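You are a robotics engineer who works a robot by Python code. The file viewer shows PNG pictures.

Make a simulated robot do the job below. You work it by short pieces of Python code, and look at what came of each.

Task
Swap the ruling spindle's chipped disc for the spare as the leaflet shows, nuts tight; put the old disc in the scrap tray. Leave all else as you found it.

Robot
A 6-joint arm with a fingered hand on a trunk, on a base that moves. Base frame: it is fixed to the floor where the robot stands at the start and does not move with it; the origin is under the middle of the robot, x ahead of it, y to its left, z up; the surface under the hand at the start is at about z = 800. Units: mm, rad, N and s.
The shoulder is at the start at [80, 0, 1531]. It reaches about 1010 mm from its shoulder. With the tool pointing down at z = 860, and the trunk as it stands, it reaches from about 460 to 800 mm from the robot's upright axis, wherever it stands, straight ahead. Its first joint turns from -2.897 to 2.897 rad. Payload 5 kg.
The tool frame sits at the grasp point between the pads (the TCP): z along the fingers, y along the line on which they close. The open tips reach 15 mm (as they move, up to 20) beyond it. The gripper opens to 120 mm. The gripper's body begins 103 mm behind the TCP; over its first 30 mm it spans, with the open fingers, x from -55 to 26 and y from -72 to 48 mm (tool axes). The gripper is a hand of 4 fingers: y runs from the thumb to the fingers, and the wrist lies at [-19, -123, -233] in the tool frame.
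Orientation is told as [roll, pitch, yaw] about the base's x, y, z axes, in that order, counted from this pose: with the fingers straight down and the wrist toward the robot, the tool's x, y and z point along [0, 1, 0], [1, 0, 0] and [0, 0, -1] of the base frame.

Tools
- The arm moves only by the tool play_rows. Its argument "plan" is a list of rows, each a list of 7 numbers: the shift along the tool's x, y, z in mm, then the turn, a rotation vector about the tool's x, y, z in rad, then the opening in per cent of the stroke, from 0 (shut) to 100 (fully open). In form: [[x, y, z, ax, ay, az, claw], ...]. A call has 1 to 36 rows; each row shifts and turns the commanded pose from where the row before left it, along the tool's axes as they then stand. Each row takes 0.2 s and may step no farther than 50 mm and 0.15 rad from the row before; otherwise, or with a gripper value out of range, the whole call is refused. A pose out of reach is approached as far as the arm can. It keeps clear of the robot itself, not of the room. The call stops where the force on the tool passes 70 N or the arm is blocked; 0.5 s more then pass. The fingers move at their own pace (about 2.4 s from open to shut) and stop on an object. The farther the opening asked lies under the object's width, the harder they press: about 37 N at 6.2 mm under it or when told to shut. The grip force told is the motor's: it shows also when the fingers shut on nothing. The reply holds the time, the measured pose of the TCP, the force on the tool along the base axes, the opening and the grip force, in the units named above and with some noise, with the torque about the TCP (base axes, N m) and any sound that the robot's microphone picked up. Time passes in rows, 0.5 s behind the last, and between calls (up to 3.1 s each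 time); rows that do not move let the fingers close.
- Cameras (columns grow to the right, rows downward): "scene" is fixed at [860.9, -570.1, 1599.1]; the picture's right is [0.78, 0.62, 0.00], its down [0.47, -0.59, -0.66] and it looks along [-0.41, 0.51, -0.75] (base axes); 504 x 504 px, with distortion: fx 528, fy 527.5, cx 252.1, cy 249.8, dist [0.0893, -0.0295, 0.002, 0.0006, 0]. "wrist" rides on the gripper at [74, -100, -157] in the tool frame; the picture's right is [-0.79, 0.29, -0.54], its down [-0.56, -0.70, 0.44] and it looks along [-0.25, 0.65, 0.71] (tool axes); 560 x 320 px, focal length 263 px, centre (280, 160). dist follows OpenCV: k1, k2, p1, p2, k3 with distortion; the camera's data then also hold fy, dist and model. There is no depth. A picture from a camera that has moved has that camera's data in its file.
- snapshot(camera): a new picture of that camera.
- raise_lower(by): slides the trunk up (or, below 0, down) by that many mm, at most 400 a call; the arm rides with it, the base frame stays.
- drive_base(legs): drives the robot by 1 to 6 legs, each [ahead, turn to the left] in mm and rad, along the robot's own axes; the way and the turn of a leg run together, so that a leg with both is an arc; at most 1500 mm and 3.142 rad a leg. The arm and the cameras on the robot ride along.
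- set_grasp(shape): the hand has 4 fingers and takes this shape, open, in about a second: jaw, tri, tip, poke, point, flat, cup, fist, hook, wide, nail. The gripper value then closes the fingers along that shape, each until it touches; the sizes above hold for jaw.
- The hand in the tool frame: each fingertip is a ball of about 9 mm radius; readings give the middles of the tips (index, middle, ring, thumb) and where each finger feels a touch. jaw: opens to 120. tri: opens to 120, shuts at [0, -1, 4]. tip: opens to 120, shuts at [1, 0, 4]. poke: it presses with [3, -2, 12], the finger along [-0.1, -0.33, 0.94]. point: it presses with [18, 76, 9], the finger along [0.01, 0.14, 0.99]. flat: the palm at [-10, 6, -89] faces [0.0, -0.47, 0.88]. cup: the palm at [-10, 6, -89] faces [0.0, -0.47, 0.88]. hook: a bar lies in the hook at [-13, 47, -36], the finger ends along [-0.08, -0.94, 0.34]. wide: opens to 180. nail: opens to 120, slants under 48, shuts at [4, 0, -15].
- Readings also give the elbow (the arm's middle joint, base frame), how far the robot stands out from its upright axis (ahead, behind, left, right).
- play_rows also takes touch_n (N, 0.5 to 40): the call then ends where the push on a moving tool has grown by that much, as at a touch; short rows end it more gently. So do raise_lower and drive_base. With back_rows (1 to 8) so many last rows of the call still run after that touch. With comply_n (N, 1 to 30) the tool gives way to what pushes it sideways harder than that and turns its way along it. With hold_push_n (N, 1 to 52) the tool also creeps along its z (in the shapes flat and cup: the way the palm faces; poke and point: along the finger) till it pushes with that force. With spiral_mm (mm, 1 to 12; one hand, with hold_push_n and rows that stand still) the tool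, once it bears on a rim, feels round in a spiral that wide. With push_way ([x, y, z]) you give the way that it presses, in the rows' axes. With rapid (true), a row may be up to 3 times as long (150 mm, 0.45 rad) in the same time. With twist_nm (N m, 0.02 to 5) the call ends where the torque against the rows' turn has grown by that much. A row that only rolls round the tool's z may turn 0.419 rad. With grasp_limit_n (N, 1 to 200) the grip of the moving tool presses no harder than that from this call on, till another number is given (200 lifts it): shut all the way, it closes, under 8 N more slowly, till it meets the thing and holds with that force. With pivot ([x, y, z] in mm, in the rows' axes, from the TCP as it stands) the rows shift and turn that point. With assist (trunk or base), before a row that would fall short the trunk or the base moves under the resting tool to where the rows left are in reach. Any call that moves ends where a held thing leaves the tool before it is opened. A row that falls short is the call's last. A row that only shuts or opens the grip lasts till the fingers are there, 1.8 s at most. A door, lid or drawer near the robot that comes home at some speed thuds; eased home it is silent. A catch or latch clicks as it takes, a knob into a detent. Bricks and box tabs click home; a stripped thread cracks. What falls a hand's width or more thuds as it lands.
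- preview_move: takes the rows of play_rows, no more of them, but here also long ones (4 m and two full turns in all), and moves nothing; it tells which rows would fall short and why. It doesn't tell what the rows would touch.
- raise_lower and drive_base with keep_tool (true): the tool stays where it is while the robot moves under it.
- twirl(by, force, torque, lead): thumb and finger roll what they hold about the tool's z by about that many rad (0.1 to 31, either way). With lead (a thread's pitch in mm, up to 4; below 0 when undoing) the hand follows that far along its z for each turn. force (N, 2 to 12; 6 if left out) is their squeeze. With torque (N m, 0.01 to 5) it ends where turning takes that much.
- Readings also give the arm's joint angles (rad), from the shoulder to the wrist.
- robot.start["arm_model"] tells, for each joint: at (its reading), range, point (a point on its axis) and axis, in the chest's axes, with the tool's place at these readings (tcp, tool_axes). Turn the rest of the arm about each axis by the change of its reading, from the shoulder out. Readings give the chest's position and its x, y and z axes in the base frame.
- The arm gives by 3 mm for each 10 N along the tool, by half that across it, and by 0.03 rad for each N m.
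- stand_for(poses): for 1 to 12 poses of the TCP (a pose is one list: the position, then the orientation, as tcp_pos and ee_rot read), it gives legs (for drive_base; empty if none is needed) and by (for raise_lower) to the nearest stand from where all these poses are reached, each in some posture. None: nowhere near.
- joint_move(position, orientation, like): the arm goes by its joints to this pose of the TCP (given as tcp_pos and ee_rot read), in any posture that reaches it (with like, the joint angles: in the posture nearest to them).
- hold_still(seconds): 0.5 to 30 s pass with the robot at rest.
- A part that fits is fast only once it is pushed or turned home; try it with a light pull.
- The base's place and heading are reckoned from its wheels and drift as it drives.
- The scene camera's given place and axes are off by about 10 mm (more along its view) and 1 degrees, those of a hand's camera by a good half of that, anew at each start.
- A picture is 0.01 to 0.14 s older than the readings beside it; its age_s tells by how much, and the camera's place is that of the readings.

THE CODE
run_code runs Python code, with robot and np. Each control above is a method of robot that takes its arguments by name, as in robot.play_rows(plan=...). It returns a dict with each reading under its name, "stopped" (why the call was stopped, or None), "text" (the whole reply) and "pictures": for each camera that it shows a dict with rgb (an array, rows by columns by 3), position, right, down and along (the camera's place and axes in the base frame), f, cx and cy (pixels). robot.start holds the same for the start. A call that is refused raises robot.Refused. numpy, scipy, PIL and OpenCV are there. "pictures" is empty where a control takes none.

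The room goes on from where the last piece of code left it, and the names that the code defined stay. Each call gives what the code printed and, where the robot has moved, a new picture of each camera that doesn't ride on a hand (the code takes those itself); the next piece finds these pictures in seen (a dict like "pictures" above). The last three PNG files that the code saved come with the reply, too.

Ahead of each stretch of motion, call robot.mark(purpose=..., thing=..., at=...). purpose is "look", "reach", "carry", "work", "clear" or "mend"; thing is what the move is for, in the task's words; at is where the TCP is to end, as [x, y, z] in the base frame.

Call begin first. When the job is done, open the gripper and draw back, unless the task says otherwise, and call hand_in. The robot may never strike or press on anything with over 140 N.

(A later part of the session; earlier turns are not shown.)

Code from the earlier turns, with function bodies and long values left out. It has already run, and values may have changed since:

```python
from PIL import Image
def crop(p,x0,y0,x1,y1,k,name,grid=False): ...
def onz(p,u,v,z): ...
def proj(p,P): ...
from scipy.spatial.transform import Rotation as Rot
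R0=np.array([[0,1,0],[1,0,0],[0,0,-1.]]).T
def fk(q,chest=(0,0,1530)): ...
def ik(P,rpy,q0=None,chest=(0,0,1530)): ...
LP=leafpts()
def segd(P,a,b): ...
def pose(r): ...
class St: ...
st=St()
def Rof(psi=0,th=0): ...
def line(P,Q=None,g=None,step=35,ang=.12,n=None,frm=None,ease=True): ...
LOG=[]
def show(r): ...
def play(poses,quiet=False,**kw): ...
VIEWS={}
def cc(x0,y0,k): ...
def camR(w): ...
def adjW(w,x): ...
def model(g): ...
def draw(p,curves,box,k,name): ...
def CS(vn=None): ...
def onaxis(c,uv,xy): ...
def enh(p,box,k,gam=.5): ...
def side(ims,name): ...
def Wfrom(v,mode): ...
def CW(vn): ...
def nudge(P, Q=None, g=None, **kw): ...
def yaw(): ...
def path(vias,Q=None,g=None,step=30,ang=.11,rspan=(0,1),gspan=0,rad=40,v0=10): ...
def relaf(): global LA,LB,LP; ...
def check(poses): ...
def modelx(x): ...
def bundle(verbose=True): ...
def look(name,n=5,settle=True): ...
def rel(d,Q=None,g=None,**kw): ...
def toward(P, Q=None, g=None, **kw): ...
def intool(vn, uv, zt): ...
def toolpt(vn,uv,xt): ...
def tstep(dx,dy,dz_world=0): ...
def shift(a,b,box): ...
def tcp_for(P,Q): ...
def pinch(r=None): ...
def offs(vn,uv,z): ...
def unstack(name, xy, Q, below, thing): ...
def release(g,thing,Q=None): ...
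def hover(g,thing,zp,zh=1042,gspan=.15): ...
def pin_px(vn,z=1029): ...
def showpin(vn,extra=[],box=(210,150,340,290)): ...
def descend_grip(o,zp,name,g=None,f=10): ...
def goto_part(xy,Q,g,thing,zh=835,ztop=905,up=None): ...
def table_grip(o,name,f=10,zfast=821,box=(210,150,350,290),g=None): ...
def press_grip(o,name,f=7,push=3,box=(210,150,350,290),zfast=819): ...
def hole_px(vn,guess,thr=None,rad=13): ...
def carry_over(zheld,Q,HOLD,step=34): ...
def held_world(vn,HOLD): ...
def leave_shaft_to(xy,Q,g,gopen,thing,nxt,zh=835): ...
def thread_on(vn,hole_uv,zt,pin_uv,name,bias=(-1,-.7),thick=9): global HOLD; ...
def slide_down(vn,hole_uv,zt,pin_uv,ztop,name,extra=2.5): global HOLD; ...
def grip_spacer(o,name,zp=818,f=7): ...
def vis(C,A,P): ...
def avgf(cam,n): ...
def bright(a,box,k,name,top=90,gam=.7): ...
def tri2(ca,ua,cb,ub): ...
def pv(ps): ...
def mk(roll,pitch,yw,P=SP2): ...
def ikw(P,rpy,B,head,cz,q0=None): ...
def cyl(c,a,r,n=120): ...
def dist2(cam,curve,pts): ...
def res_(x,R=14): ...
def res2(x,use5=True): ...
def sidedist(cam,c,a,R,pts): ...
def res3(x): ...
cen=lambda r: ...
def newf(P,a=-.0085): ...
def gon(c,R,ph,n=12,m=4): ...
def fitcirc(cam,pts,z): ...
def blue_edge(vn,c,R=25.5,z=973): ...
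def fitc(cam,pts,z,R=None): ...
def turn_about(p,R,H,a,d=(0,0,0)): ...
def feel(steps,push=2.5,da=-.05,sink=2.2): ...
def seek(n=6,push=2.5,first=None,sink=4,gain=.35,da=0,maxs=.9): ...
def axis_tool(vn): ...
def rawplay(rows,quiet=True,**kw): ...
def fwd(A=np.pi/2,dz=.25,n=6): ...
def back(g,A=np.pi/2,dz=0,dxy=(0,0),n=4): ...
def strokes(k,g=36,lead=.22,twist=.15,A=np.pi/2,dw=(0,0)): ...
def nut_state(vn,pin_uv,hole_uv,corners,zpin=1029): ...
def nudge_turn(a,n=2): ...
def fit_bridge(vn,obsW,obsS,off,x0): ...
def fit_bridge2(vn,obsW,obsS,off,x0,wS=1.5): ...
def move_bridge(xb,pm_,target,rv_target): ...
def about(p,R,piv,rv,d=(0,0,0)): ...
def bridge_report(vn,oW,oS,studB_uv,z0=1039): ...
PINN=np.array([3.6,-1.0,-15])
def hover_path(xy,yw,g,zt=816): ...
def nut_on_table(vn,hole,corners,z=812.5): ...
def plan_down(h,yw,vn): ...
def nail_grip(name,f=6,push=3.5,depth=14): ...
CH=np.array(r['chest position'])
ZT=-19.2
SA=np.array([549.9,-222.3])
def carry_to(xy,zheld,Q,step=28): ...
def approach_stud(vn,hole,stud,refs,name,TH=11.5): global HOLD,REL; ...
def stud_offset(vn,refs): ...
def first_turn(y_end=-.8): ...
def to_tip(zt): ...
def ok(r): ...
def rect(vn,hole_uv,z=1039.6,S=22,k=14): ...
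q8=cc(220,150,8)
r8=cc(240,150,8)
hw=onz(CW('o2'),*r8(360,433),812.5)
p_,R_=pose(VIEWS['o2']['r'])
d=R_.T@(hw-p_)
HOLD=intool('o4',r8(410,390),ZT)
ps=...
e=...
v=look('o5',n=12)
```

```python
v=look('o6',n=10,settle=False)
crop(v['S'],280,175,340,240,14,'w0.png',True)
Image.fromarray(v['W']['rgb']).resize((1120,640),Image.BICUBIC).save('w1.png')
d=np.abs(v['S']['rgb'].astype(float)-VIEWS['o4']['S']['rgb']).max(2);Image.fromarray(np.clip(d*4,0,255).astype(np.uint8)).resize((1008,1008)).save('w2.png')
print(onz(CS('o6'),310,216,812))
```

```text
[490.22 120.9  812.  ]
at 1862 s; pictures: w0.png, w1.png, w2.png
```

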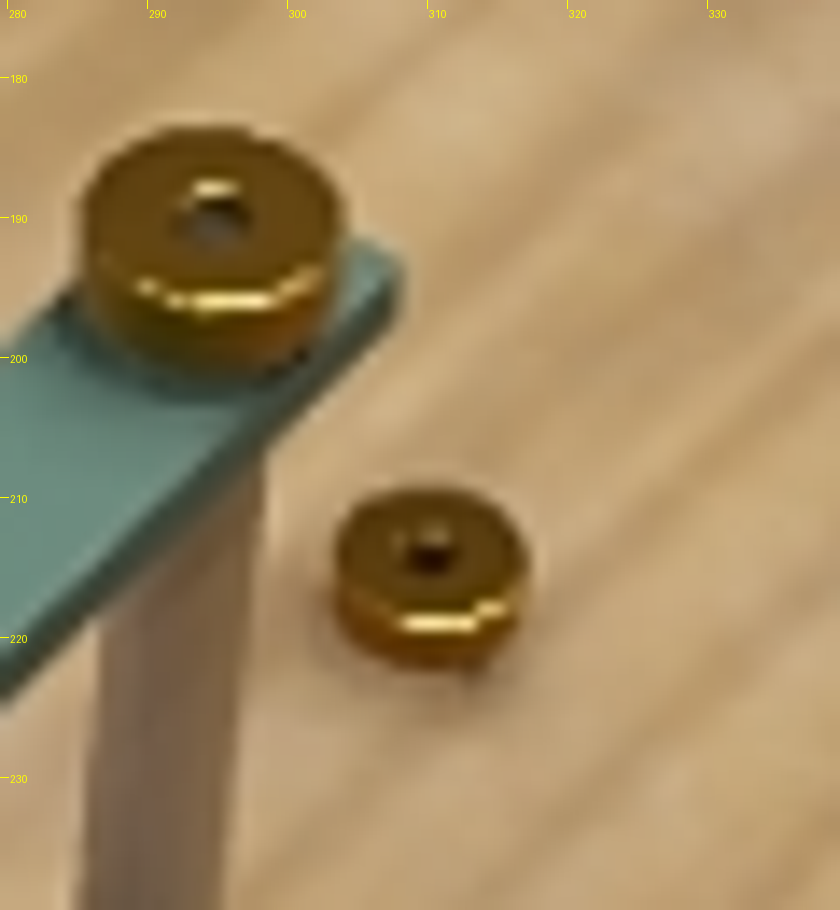

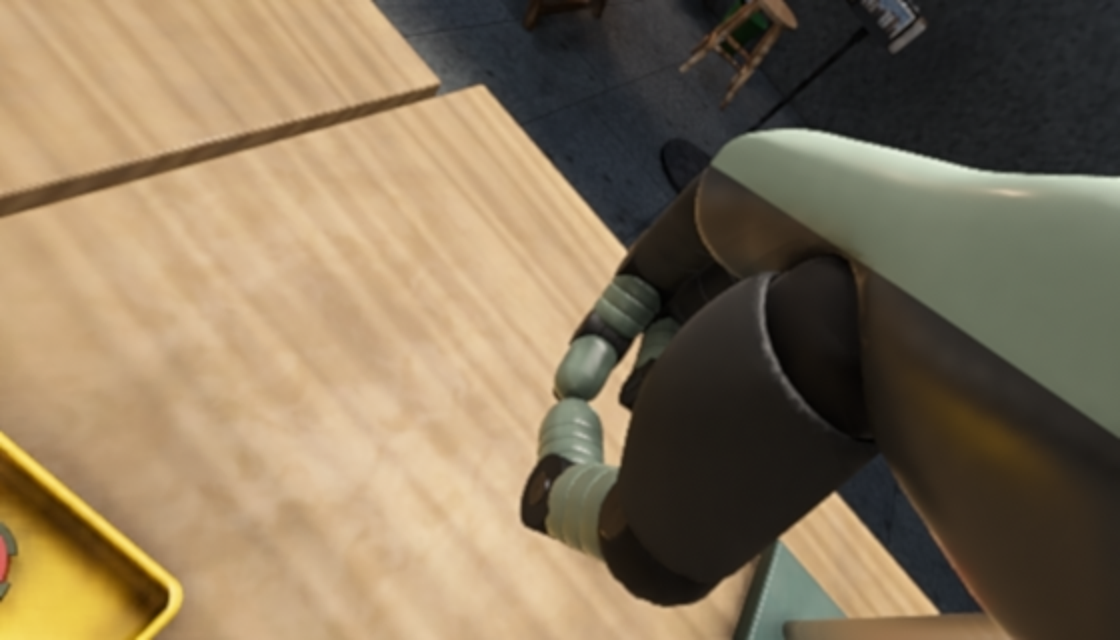

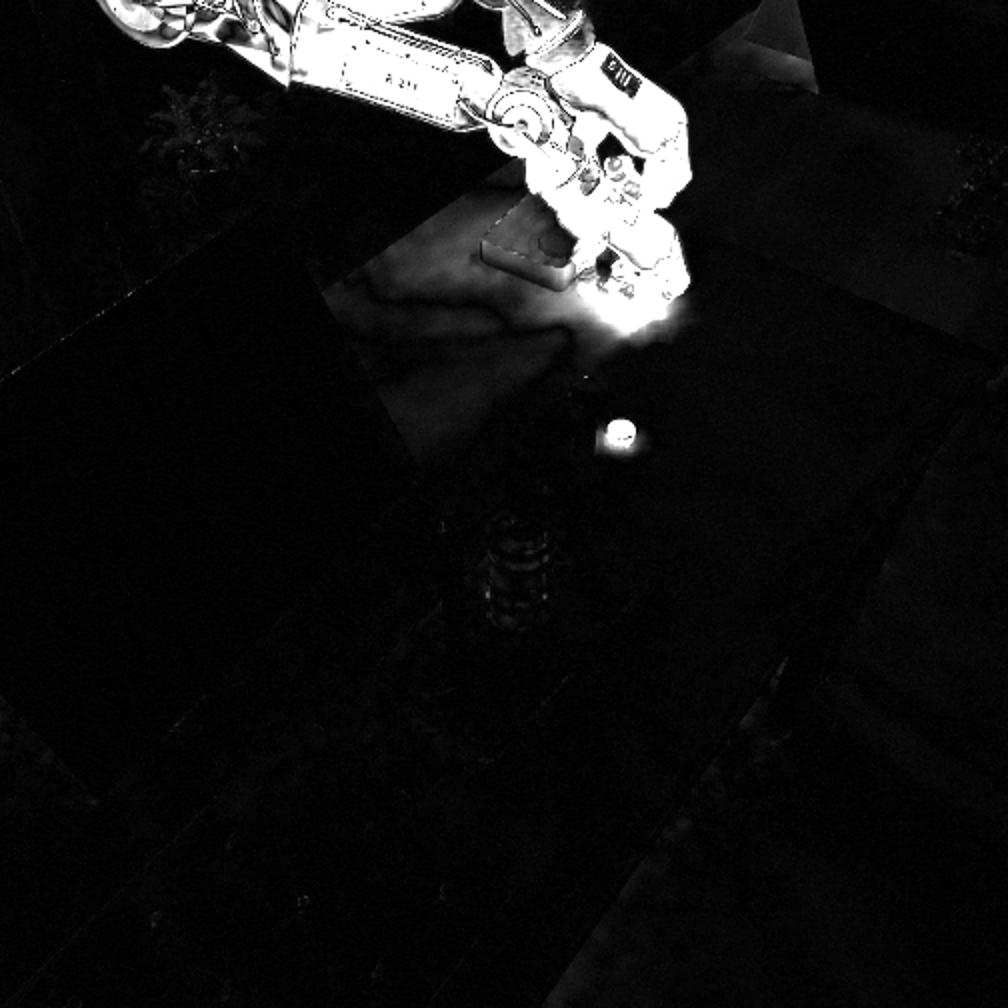

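```python
s14=cc(280,175,14)
N2=newf(onz(CS('o6'),*s14(432,550),812.5));print(N2)
print('check B',newf(onz(CS('o6'),*s14(213,220),1039.6)))
Q=Rof(.2,0);T=np.r_[N2[:2],831]-Q@PINN
ps=path([[T[0]-8,T[1]+10,900],T],Q,33,step=30,rspan=(.1,.8),rad=[50],v0=8)
print(T)
if check(ps):
    robot.mark(purpose='mend',thing='second bridge nut',at=list(map(float,T-[0,0,21])))
    play(ps)
    v=look('o7',n=12);crop(v['W'],220,150,340,280,8,'w0.png',True)
```

```text
[488.48 120.24 812.5 ]
check B [ 549.76  -54.27 1039.6 ]
[490.17 116.91 816.  ]
11 rows; leaflet clearance 117 ik 0.0 every row is in reach
stop: None | tcp [491.7, 116.5, 816.4] [0.0, -0.001, 0.204] F [0.1, 0.0, 0.2] T [-0.03, -0.02, 0.0] w 39.4 gf 0.1 tips [2.9, 29.1, -14.6] [2.3, -30.1, -16.3] chest [-224.4, 3.3, 1538.3]
   > joints allow a turn about the tool's z of: [0.873, -0.524]
   meas-cmd [ 1.53 -0.41  0.4 ] [ 0.2  -0.98  4.  ]
at 1865 s; pictures: scene, w0.png
```

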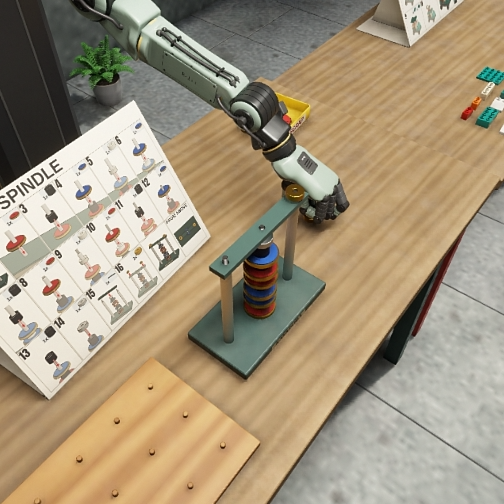

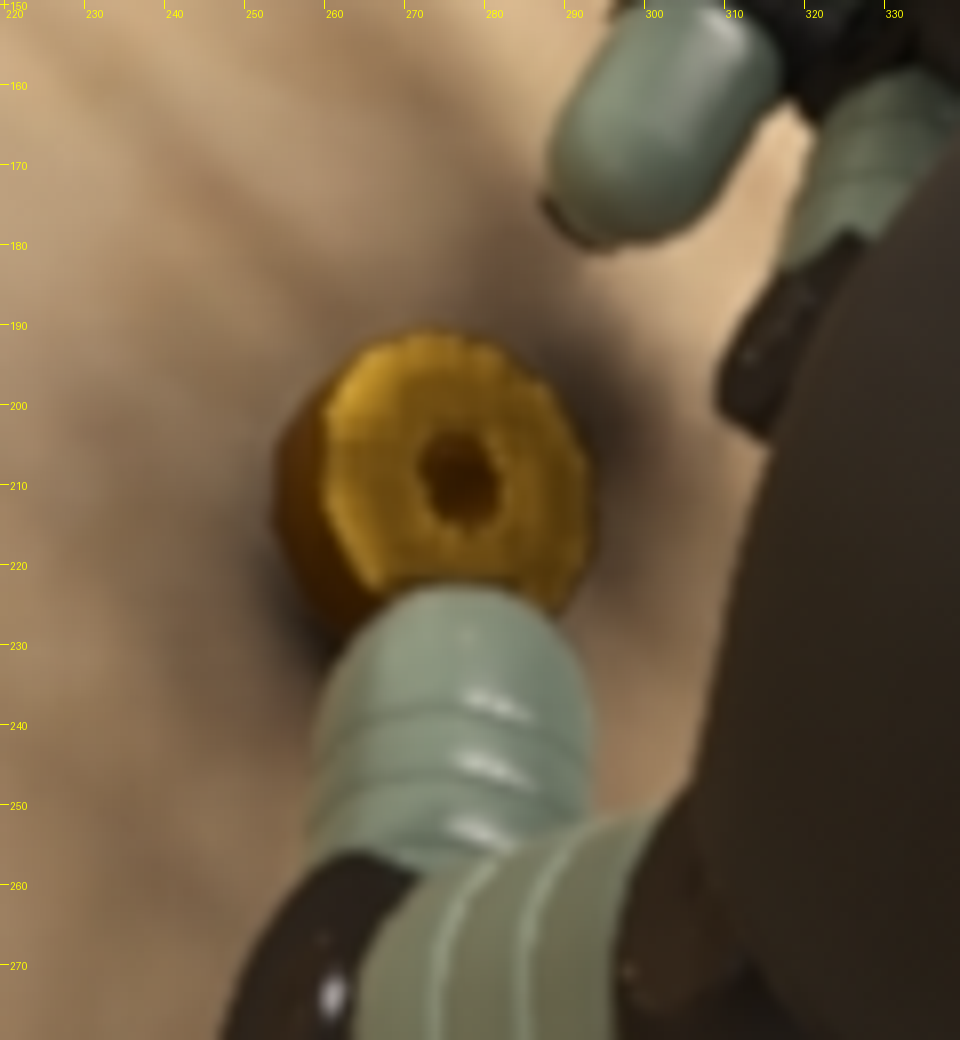

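```python
crop(VIEWS['o7']['W'],250,185,300,235,20,'w0.png',True)
h,ph=nut_on_table('o7',q8(460,480),[q8(*p) for p in [(420,333),(490,345),(360,352),(326,410),(324,495),(365,580),(553,390),(592,470),(597,555)]])
print(h,ph,'flat normals',ph+np.pi/12-np.pi/6,ph+np.pi/12)
```

```text
hole [492.21 117.54 812.5 ] ring [492.27 116.97  14.92] corner phase -0.1892639897185814 [0.38 0.37 0.34 0.29 0.3  0.33 0.37 0.33 0.29]
[492.24 117.25 812.5 ] -0.1892639897185814 flat normals -0.45106337751773085 0.072535398080568
at 1865 s; pictures: w0.png
```

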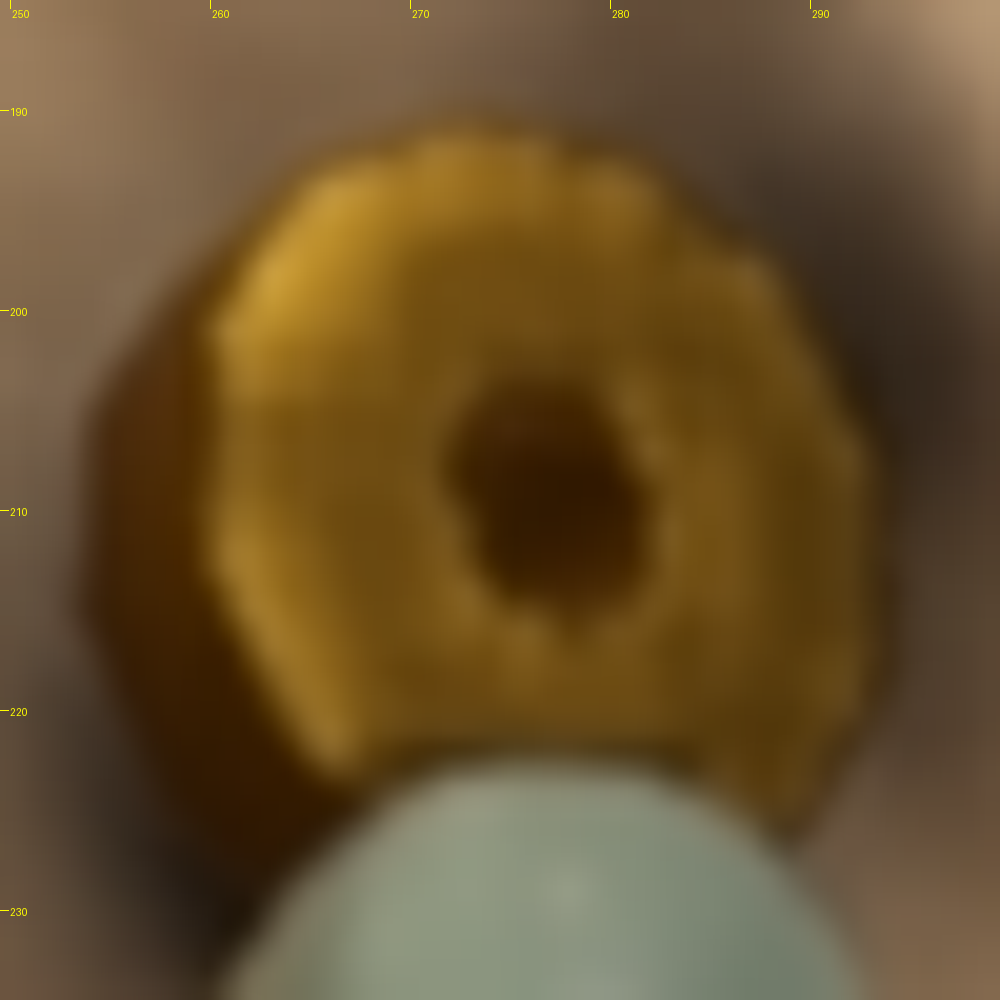

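```python
T,Q=plan_down(h,.072,'o7');T[2]=802;print(T)
ps=path([[T[0],T[1],811],T],Q,33,step=8,rspan=(0,.6),rad=4,v0=5)
if check(ps+[(T-[0,0,10],Q,33)]):
    play(ps)
    v=look('o8',n=8,settle=False);crop(v['W'],240,150,340,260,8,'w2.png',True)
    print(proj(CW('o8'),held_world('o8',np.r_[PINN[:2],pose(st.r)[0][2]-812.5])))
```

```text
[491.88 114.15 802.  ]
4 rows; leaflet clearance 121 ik 0.0 every row is in reach
stop: None | tcp [492.8, 114.1, 802.2] [0.001, -0.001, 0.073] F [-0.4, -0.6, 0.2] T [0.0, 0.03, 0.03] w 39.4 gf 0.0 tips [2.9, 29.1, -14.6] [2.3, -30.1, -16.3] chest [-224.2, 3.3, 1538.3]
   > joints allow a turn about the tool's z of: [0.698, -0.524]
   meas-cmd [ 0.92 -0.05  0.2 ] [ 1.07 -0.93  5.  ]
[283.85 203.25]
at 1866 s; pictures: scene, w2.png
```

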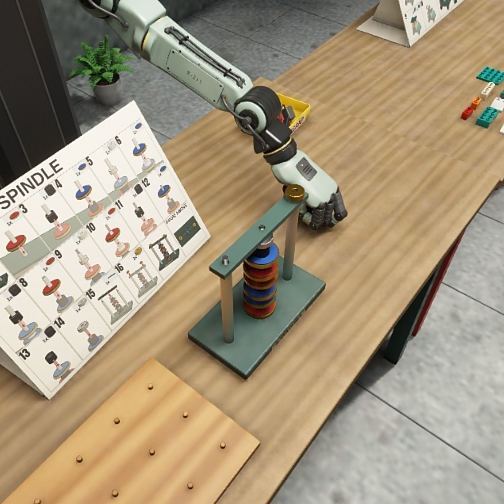

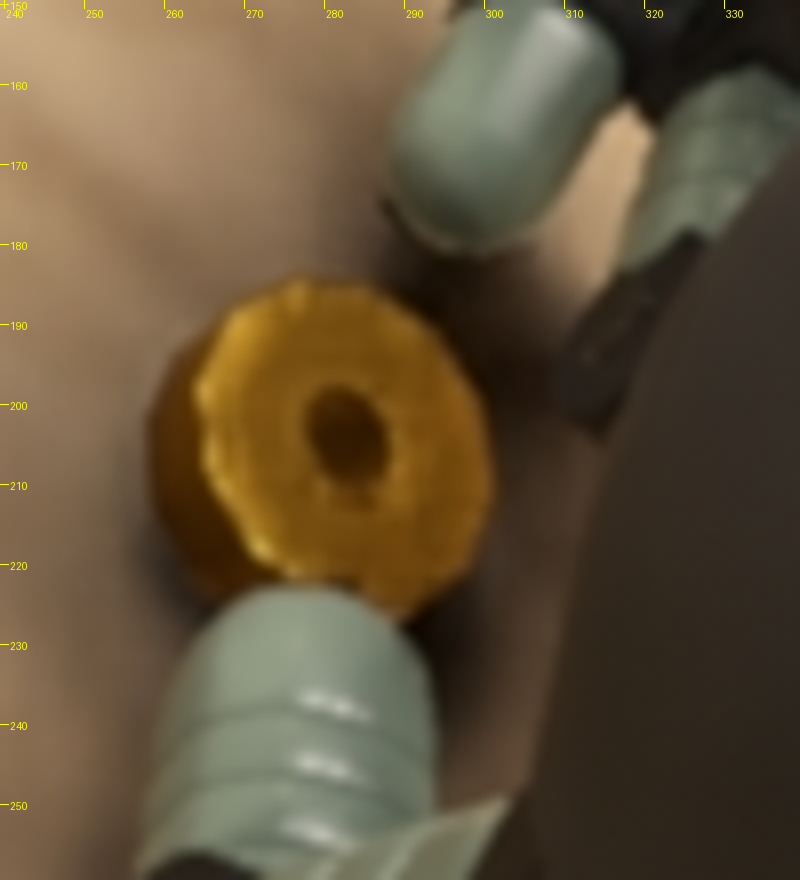

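```python
nail_grip('o9',f=10,push=4)
robot.mark(purpose='carry',thing='second bridge nut',at=[552,-225,1030])
play(rel([0,0,16],step=8))
v=look('o10',n=8,settle=False);crop(v['W'],240,150,340,260,8,'w0.png',True)
```

```text
stop: stopped in row 8: the force on the tool changed by as much as was asked; the commanded pose now lies on the row's line, as far along as the tool got | tcp [494.9, 112.9, 794.5] [0.001, -0.002, 0.073] F [1.0, 0.3, 1.3] T [0.01, -0.08, 0.0] w 38.8 gf 0.1 tips [2.9, 29.1, -14.6] [2.3, -30.1, -16.3] chest [-224.7, 3.4, 1538.3]
   > touch: [[8.5, 24.1, -5.3], -, -, -]
   > joints allow a turn about the tool's z of: [0.524, 0.0]
   > stopped in row 8: the force on the tool changed by as much as was asked; the commanded pose now lies on the row's line, as far along as the tool got
   meas-cmd [0. 0. 0.] [0. 0. 0.]
stop: None | tcp [494.0, 114.1, 794.5] [0.003, -0.002, 0.073] F [-1.4, -0.9, 4.0] T [0.05, -0.02, -0.02] w 23.6 gf 9.9 tips [4.4, 20.2, -14.6] [3.5, -21.6, -16.3] chest [-225.7, 4.4, 1538.2]
   > mean force: [-0.08, -0.17, 3.06]
   > touch: [[6.1, 14.0, -14.6], -, -, [3.0, -14.9, -16.8]]
   > joints allow a turn about the tool's z of: [0.524, 0.0]
   meas-cmd [0. 0. 0.] [0. 0. 0.]
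[[4.4, 20.2, -14.6], [-10.7, -2.5, -69.2], [-32.9, -5.9, -77.9], [3.5, -21.6, -16.3]]
stop: None | tcp [495.0, 113.7, 808.8] [0.001, -0.001, 0.073] F [-0.4, 0.3, -0.2] T [-0.03, 0.02, -0.03] w 23.0 gf 9.7 tips [4.4, 20.2, -14.6] [3.5, -21.6, -16.3] chest [-224.7, 3.9, 1539.5]
   > touch: [[3.8, 15.3, -14.1], -, -, [2.7, -15.0, -16.8]]
   > joints allow a turn about the tool's z of: [0.698, -0.524]
   meas-cmd [ 3.12 -0.45 -1.7 ] [ 1.07 -0.93  5.  ]
at 1873 s; pictures: scene, w1.png, w0.png
```

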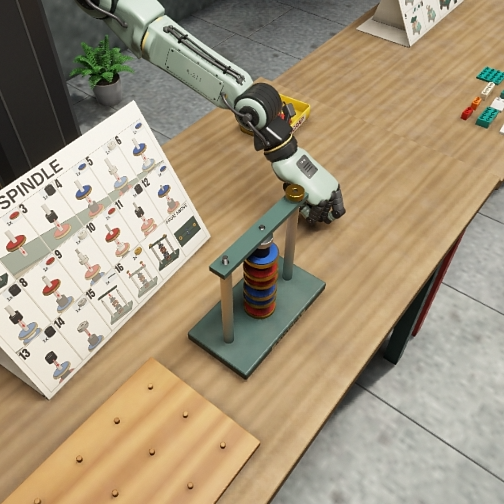

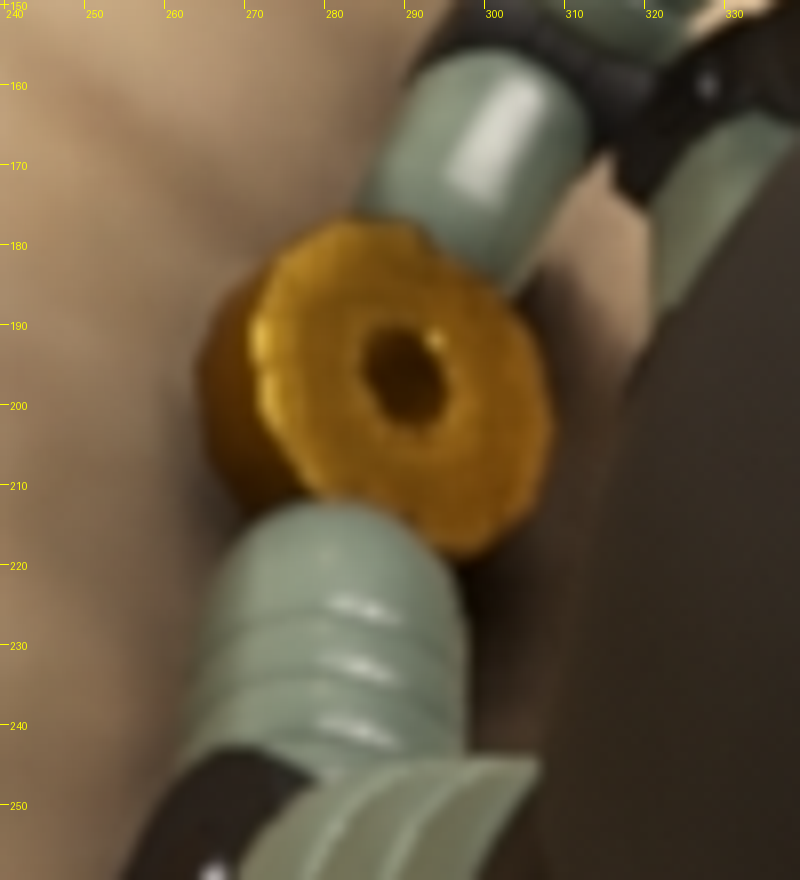

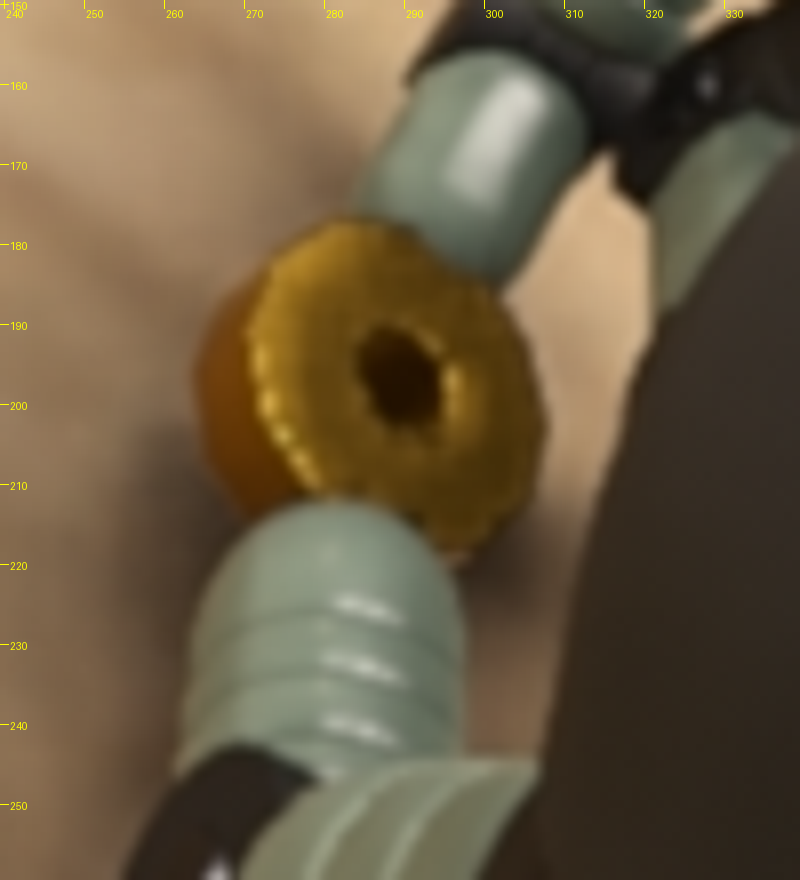

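```python
HOLD=intool('o10',r8(402,377),ZT);print(HOLD)
Q=Rof(.2,0);T=np.array([*SA[:2],1090])-Q@HOLD
ps=path([[st.p[0]+2,st.p[1]-4,1076],T],Q,0,step=17,rspan=(.3,.9),rad=[75],v0=5)
print(len(ps),[np.round(p[0]) for p in ps[::3]])
k=14
okp=check(ps[:36]) 
if okp:
    r=play(ps[:k])
    v=look('o11',n=6,settle=False);crop(v['W'],240,150,340,260,8,'w0.png',True)
    rest=ps[k:]
```

```text
[  5.17  -0.13 -19.2 ]
36 [array([492., 114., 819.]), array([492., 113., 867.]), array([493., 113., 917.]), array([493., 112., 967.]), array([ 494.,  110., 1017.]), array([ 498.,   88., 1060.]), array([ 505.,   42., 1075.]), array([ 514.,   -8., 1074.]), array([ 522.,  -57., 1073.]), array([ 531., -106., 1073.]), array([ 539., -156., 1072.]), array([ 547., -205., 1071.])]
36 rows; leaflet clearance 126 ik 0.0 every row is in reach
stop: None | tcp [495.1, 104.8, 1030.2] [0.002, -0.007, 0.091] F [-0.1, 0.6, -1.2] T [0.01, -0.02, -0.02] w 23.0 gf 9.5 tips [4.4, 20.2, -14.6] [3.5, -21.6, -16.3] chest [-224.6, 3.8, 1539.5]
   > touch: [[3.9, 13.9, -14.4], -, -, [2.9, -14.8, -17.3]]
   > joints allow a turn about the tool's z of: [1.92, -1.745]
   meas-cmd [ 0.75 -1.37 -3.16] [ 2.61 -6.79  4.19]
at 1876 s; pictures: scene, w0.png
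```

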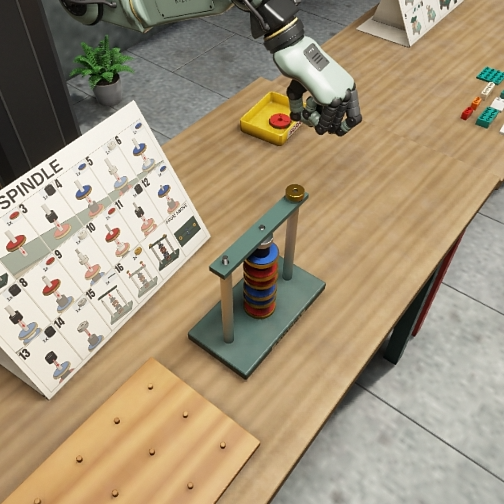

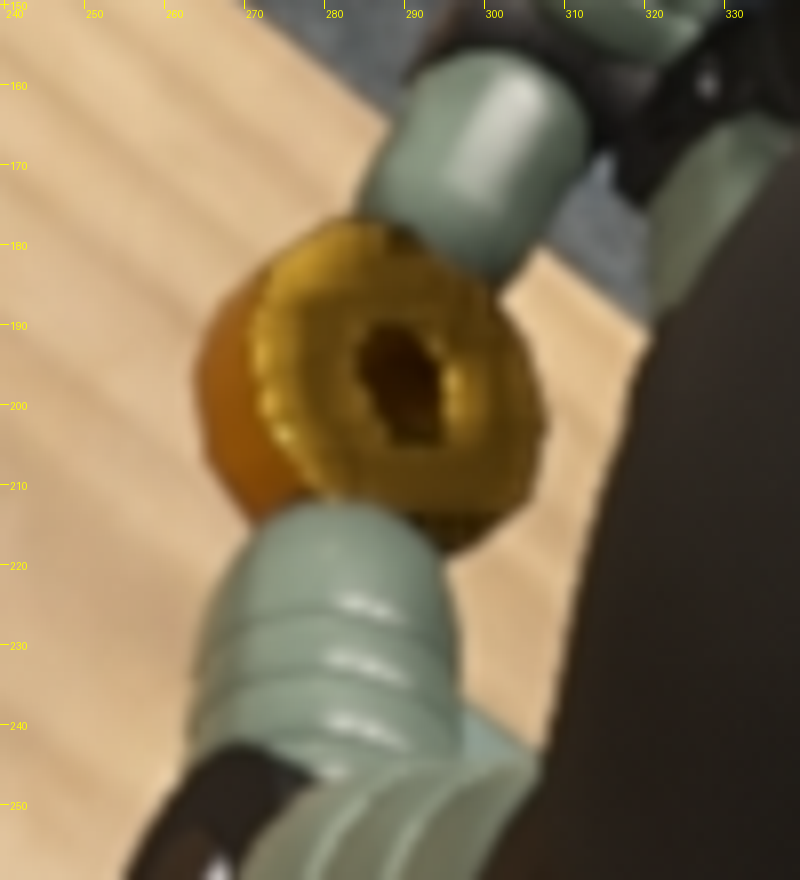

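```python
ps=path([[st.p[0]+2,st.p[1]-12,1078],T],Q,0,step=17,rspan=(.1,.9),rad=[44],v0=5)
if check(ps):
    r=play(ps)
    v=look('o12',n=12);crop(v['W'],200,150,340,290,7,'w0.png',True)
```

```text
23 rows; leaflet clearance 145 ik 0.0 every row is in reach
stop: None | tcp [553.7, -230.4, 1068.2] [-0.001, -0.003, 0.2] F [-0.5, -0.2, -0.4] T [-0.01, -0.04, 0.0] w 23.5 gf 10.0 tips [4.4, 20.2, -14.6] [3.5, -21.6, -16.3] chest [-224.6, 3.6, 1539.5]
   > touch: [[4.3, 13.6, -14.1], -, -, [2.9, -15.1, -16.8]]
   > joints allow a turn about the tool's z of: [1.92, -0.524]
   meas-cmd [ 2.65 -3.06 -2.6 ] [-0.38 -3.14 -0.  ]
at 1882 s; pictures: scene, w0.png
```

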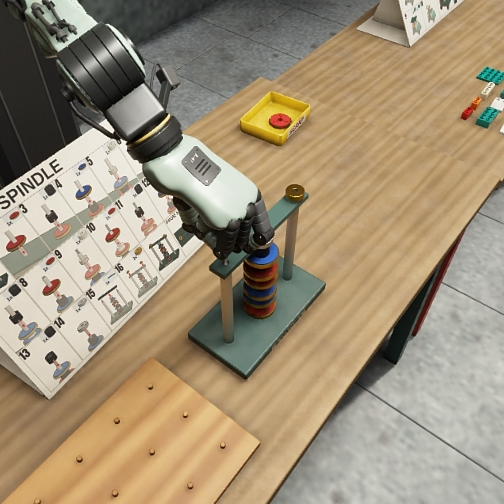

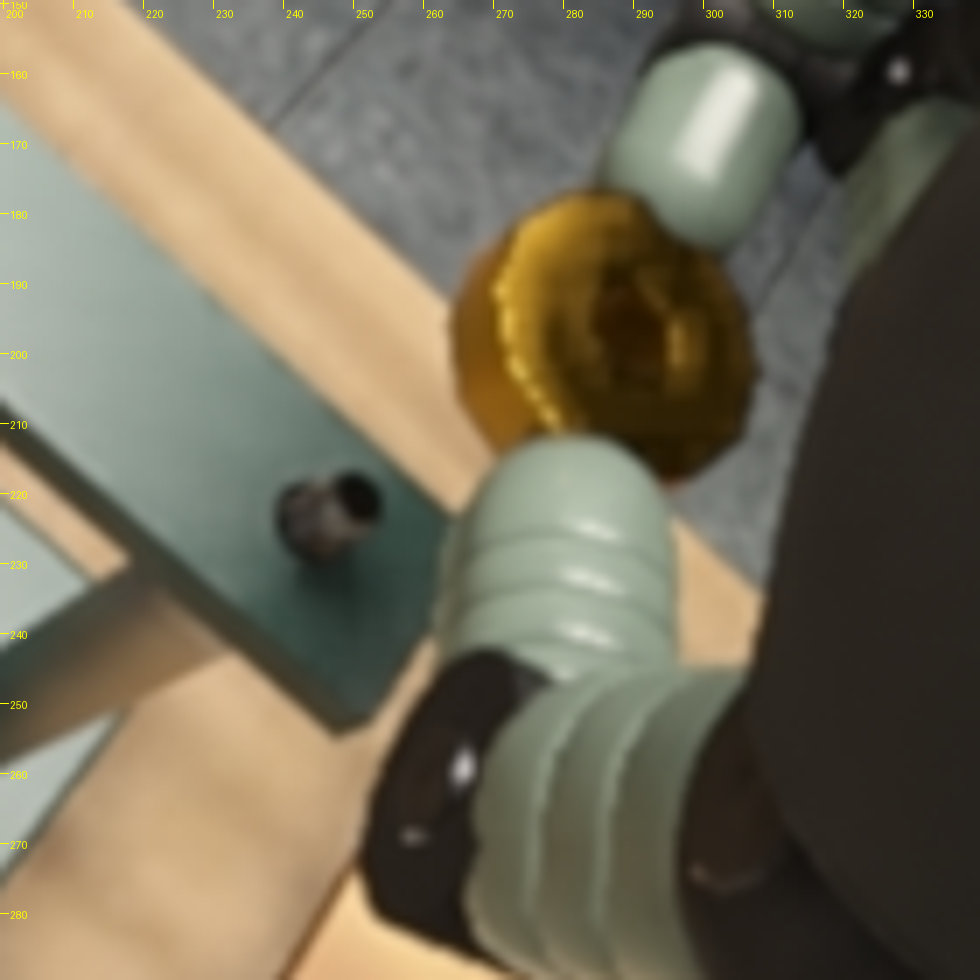

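```python
crop(VIEWS['o12']['W'],130,120,330,280,6,'w0.png',True)
n7=cc(200,150,7);cw=CW('o12')
print('stud',onz(cw,*n7(357,500),1038),'hole in bridge',onz(cw,*n7(317,520),1028),'held',held_world('o12',HOLD), intool('o12',n7(632,330),ZT))
```

```text
stud [ 547.82 -223.85 1038.  ] hole in bridge [ 548.12 -223.55 1028.  ] held [ 552.38 -225.12 1087.38] [  5.14  -0.12 -19.2 ]
at 1882 s; pictures: w0.png
```

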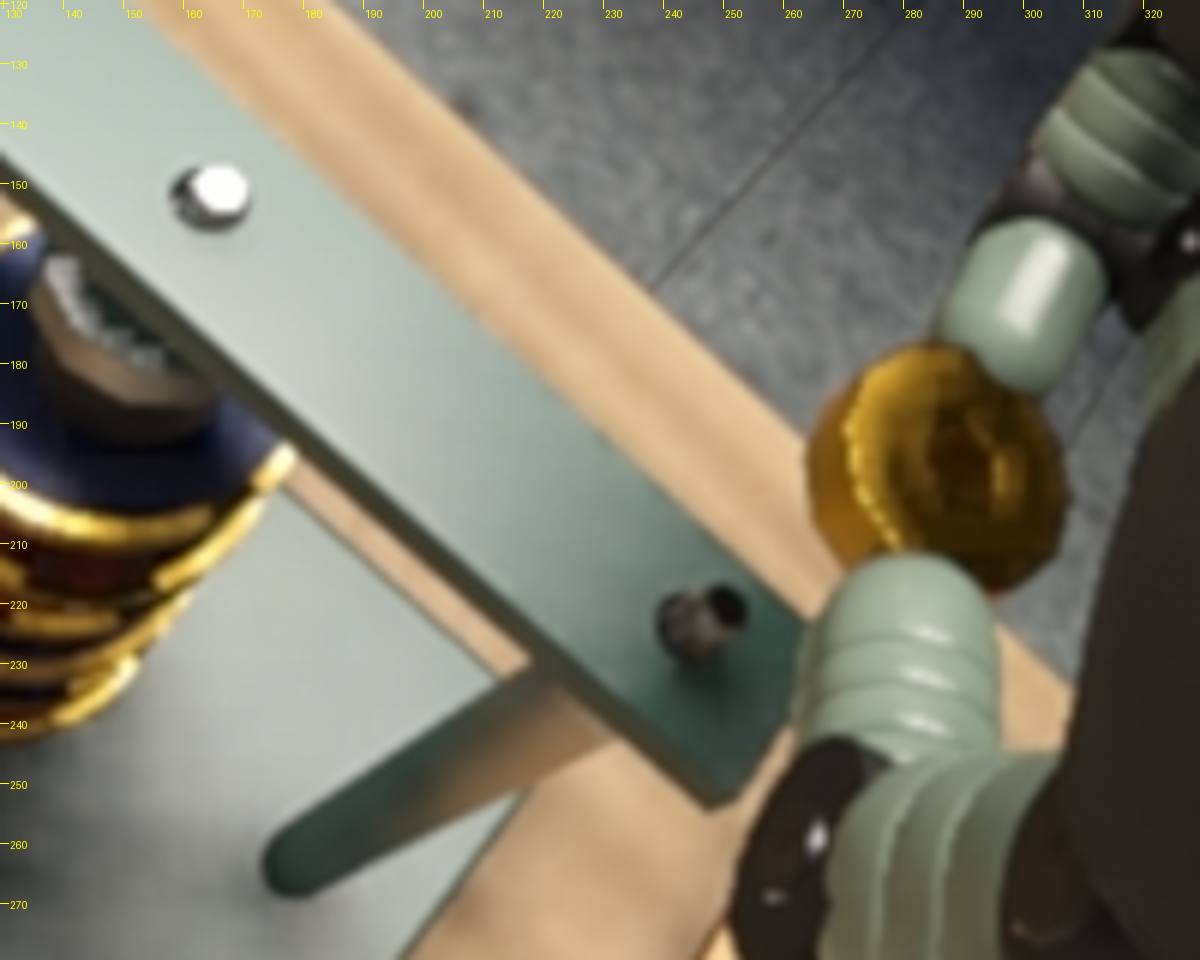

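```python
p6=cc(130,120,6)
approach_stud('o12',n7(632,330),n7(357,500),[p6(211,198)],'o13')
crop(VIEWS['o13']['W'],130,80,330,260,6,'w0.png',True)
```

```text
hold [  5.14  -0.12 -19.2 ] held [ 552.39 -225.14 1087.38] stud [ 547.82 -223.85 1038.  ] [array([  0.31, -84.27])]
stop: None | tcp [548.5, -228.4, 1033.0] [-0.001, -0.001, 0.2] F [-0.4, -0.3, -1.2] T [-0.02, -0.04, -0.04] w 23.4 gf 9.7 tips [4.4, 20.2, -14.6] [1.3, -21.9, -16.9] chest [-224.6, 3.7, 1539.5]
   > touch: [[3.9, 14.1, -15.0], -, -, [2.2, -15.2, -17.4]]
   > joints allow a turn about the tool's z of: [1.92, -0.524]
   meas-cmd [ 2.03 -2.36 -2.92] [-0.78 -1.18 -0.  ]
at 1883 s; pictures: scene, w1.png, w0.png
```

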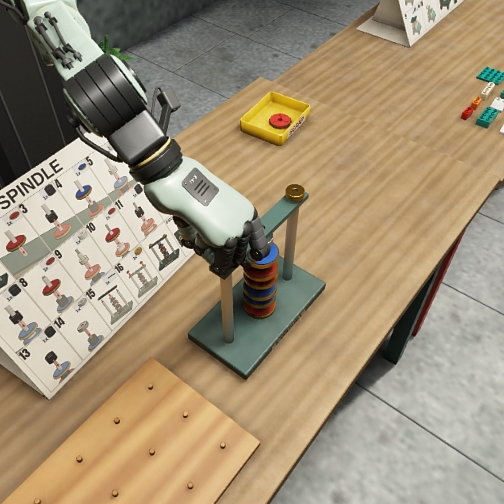

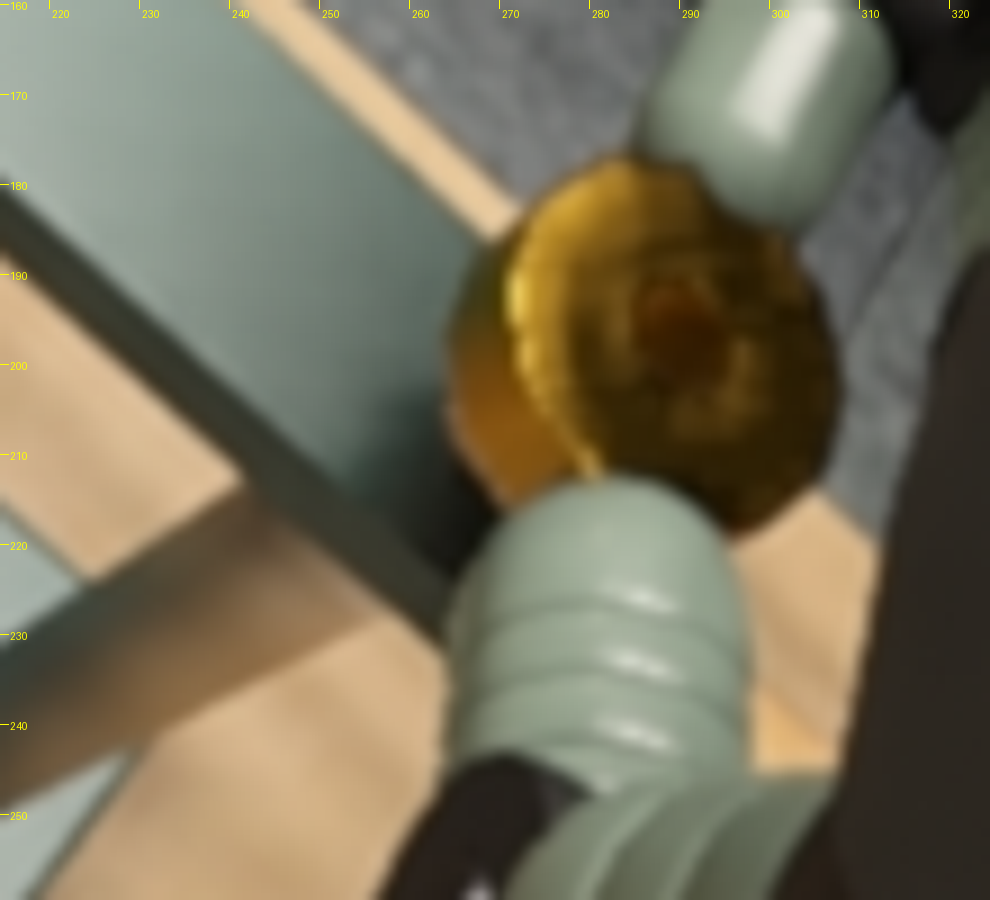

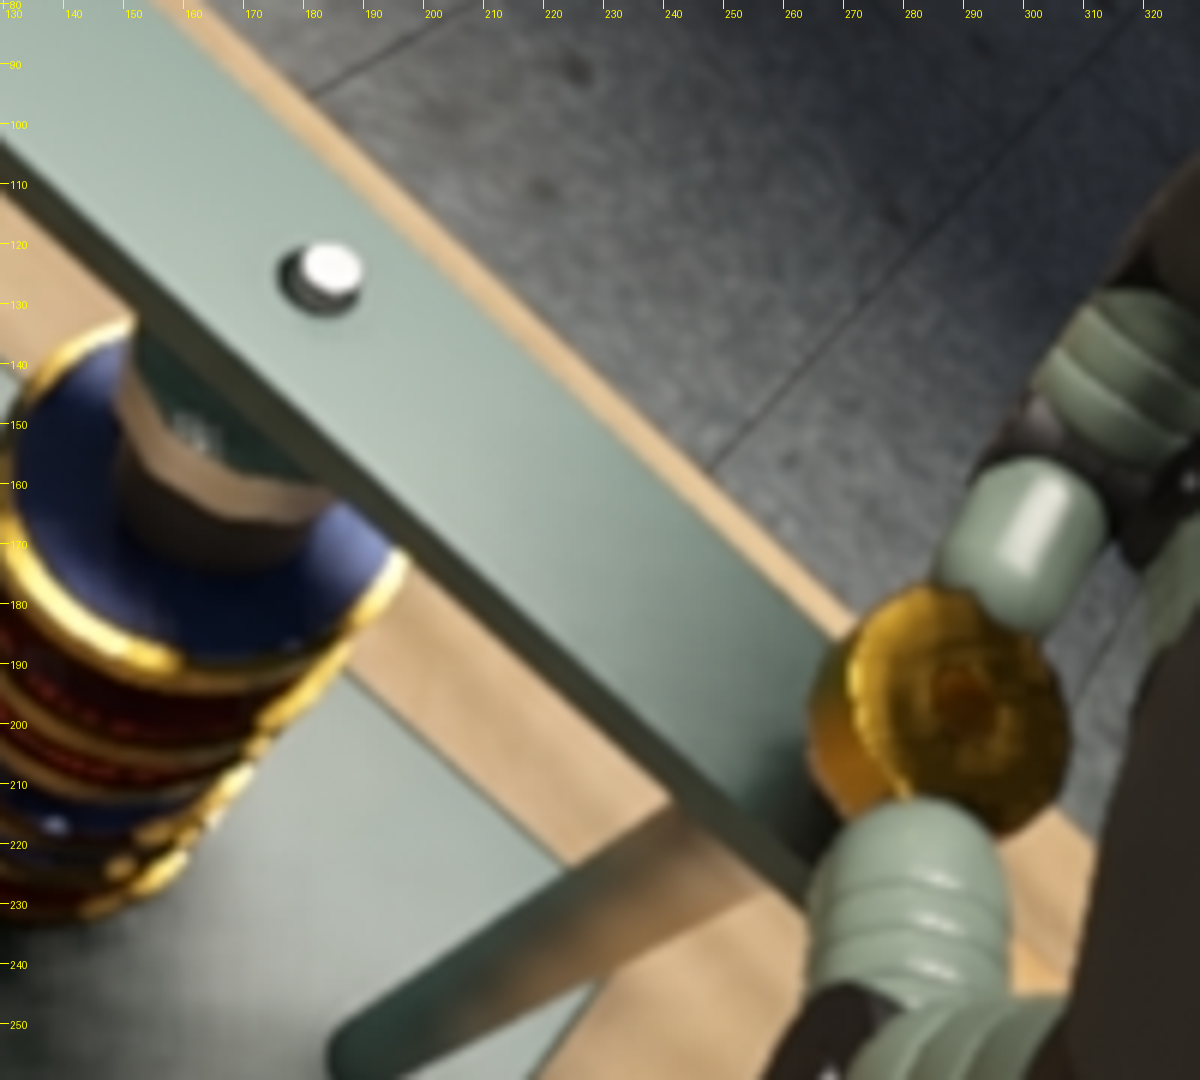

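```python
p6b=cc(130,80,6)
u=n7(632,330);HOLD=intool('o13',(u[0]+.35,u[1]+.2),ZT);print(HOLD)
o=stud_offset('o13',[p6b(320,279)])
a=onz(CW('o12'),*p6(221,189),1030);b=onz(CW('o13'),*p6b(331,267),1030);print(a,b,b-a)
for r in LOG:
    if 1700<r['t']<1746: print(r['t'],r['tcp_pos'],r['ee_rot'][2],r['contact_force'],r['gripper_force'],r.get('shape'),(r['stopped'] or '')[:40])
```

```text
[  4.85  -0.1  -19.2 ]
stud [[ 547.9  -223.27]] held [ 547.37 -223.72 1052.28] offset [0.52 0.45]
[ 548.31 -139.89 1030.  ] [ 548.44 -139.15 1030.  ] [0.13 0.73 0.  ]
1701.3 [553.1, -144.3, 1067.2] -0.006 [0.7, -0.3, -2.0] 6.9 nail 
1703.0 [550.7, -142.0, 1035.9] 0.006 [-0.2, 0.0, -0.9] 6.8 nail 
1704.4 [551.1, -142.8, 1032.4] 0.006 [-2.0, 0.5, 0.7] 7.0 nail stopped in row 5: the force on the tool 
1707.1 [552.1, -141.0, 1029.3] 0.015 [-0.8, 0.8, -2.4] 6.8 nail stopped in row 8: the force on the tool 
1710.0 [550.7, -143.1, 1022.1] 0.005 [1.1, 0.7, -1.0] 6.9 nail 
1712.1 [550.9, -142.2, 1016.3] 0.005 [0.0, 0.3, 0.1] 7.2 nail 
1713.7 [550.7, -142.2, 1016.1] 0.005 [-0.4, 0.2, 0.1] 0.0 nail 
1718.2 [444.7, 294.4, 819.9] 0.554 [0.2, -1.0, 0.3] 0.0 nail 
1719.5 [447.3, 293.9, 815.0] 0.427 [0.3, 0.6, 0.0] 0.1 nail 
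1722.3 [446.2, 295.0, 794.1] 0.427 [-1.0, -0.5, 1.8] 0.1 nail stopped in row 8: the force on the tool 
1724.8 [447.7, 295.0, 792.9] 0.427 [-0.4, -1.1, 2.9] 5.8 nail 
1725.8 [446.1, 294.6, 806.3] 0.427 [0.2, 0.8, -1.4] 6.3 nail 
1730.4 [551.5, -58.5, 1069.4] 0.202 [0.2, -0.3, -1.2] 5.8 nail 
1732.2 [550.6, -56.4, 1032.4] 0.203 [0.3, 0.7, -0.6] 5.8 nail 
1734.8 [552.0, -57.0, 1026.3] 0.203 [0.2, 0.3, -1.6] 6.1 nail stopped in row 8: the force on the tool 
1738.2 [547.6, -56.6, 1025.5] -0.804 [1.9, 2.0, 1.5] 6.0 nail 
1739.8 [548.1, -56.9, 1024.4] -0.801 [0.0, 0.0, 0.3] 0.1 nail 
1741.2 [549.0, -54.2, 1045.1] -0.801 [0.2, 0.0, 0.2] 0.1 nail 
1745.0 [549.4, -53.5, 1046.7] 0.768 [0.3, -0.7, 0.2] 0.2 tip
at 1883 s; pictures: none, as the robot has not moved
```

```python
p0=st.p.copy();R0c=st.R.copy()
ps=[(p0+[o[0],o[1],-1],st.R,0)]+[(p0+[o[0],o[1],-z],st.R,0) for z in np.arange(2,11.1,1)]
r=play(ps,touch_n=1.5)
v=look('o14',n=8,settle=False);crop(v['W'],215,160,325,260,9,'w0.png',True)
print(held_world('o14',HOLD))
```

```text
stop: stopped in row 11: the force on the tool changed by as much as was asked; the commanded pose now lies on the row's line, as far along as the tool got | tcp [549.1, -226.6, 1024.5] [-0.001, -0.001, 0.2] F [1.4, -0.5, -2.4] T [0.04, 0.02, 0.0] w 23.4 gf 9.4 tips [4.4, 20.2, -14.6] [2.1, -21.3, -16.0] chest [-224.5, 3.5, 1538.6]
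   > touch: [[4.0, 14.3, -14.8], -, -, [2.3, -15.6, -16.1]]
   > joints allow a turn about the tool's z of: [1.745, -0.524]
   > stopped in row 11: the force on the tool changed by as much as was asked; the commanded pose now lies on the row's line, as far along as the tool got
   meas-cmd [0. 0. 0.] [0. 0. 0.]
[ 548.02 -221.85 1043.7 ]
at 1886 s; pictures: scene, w0.png
```

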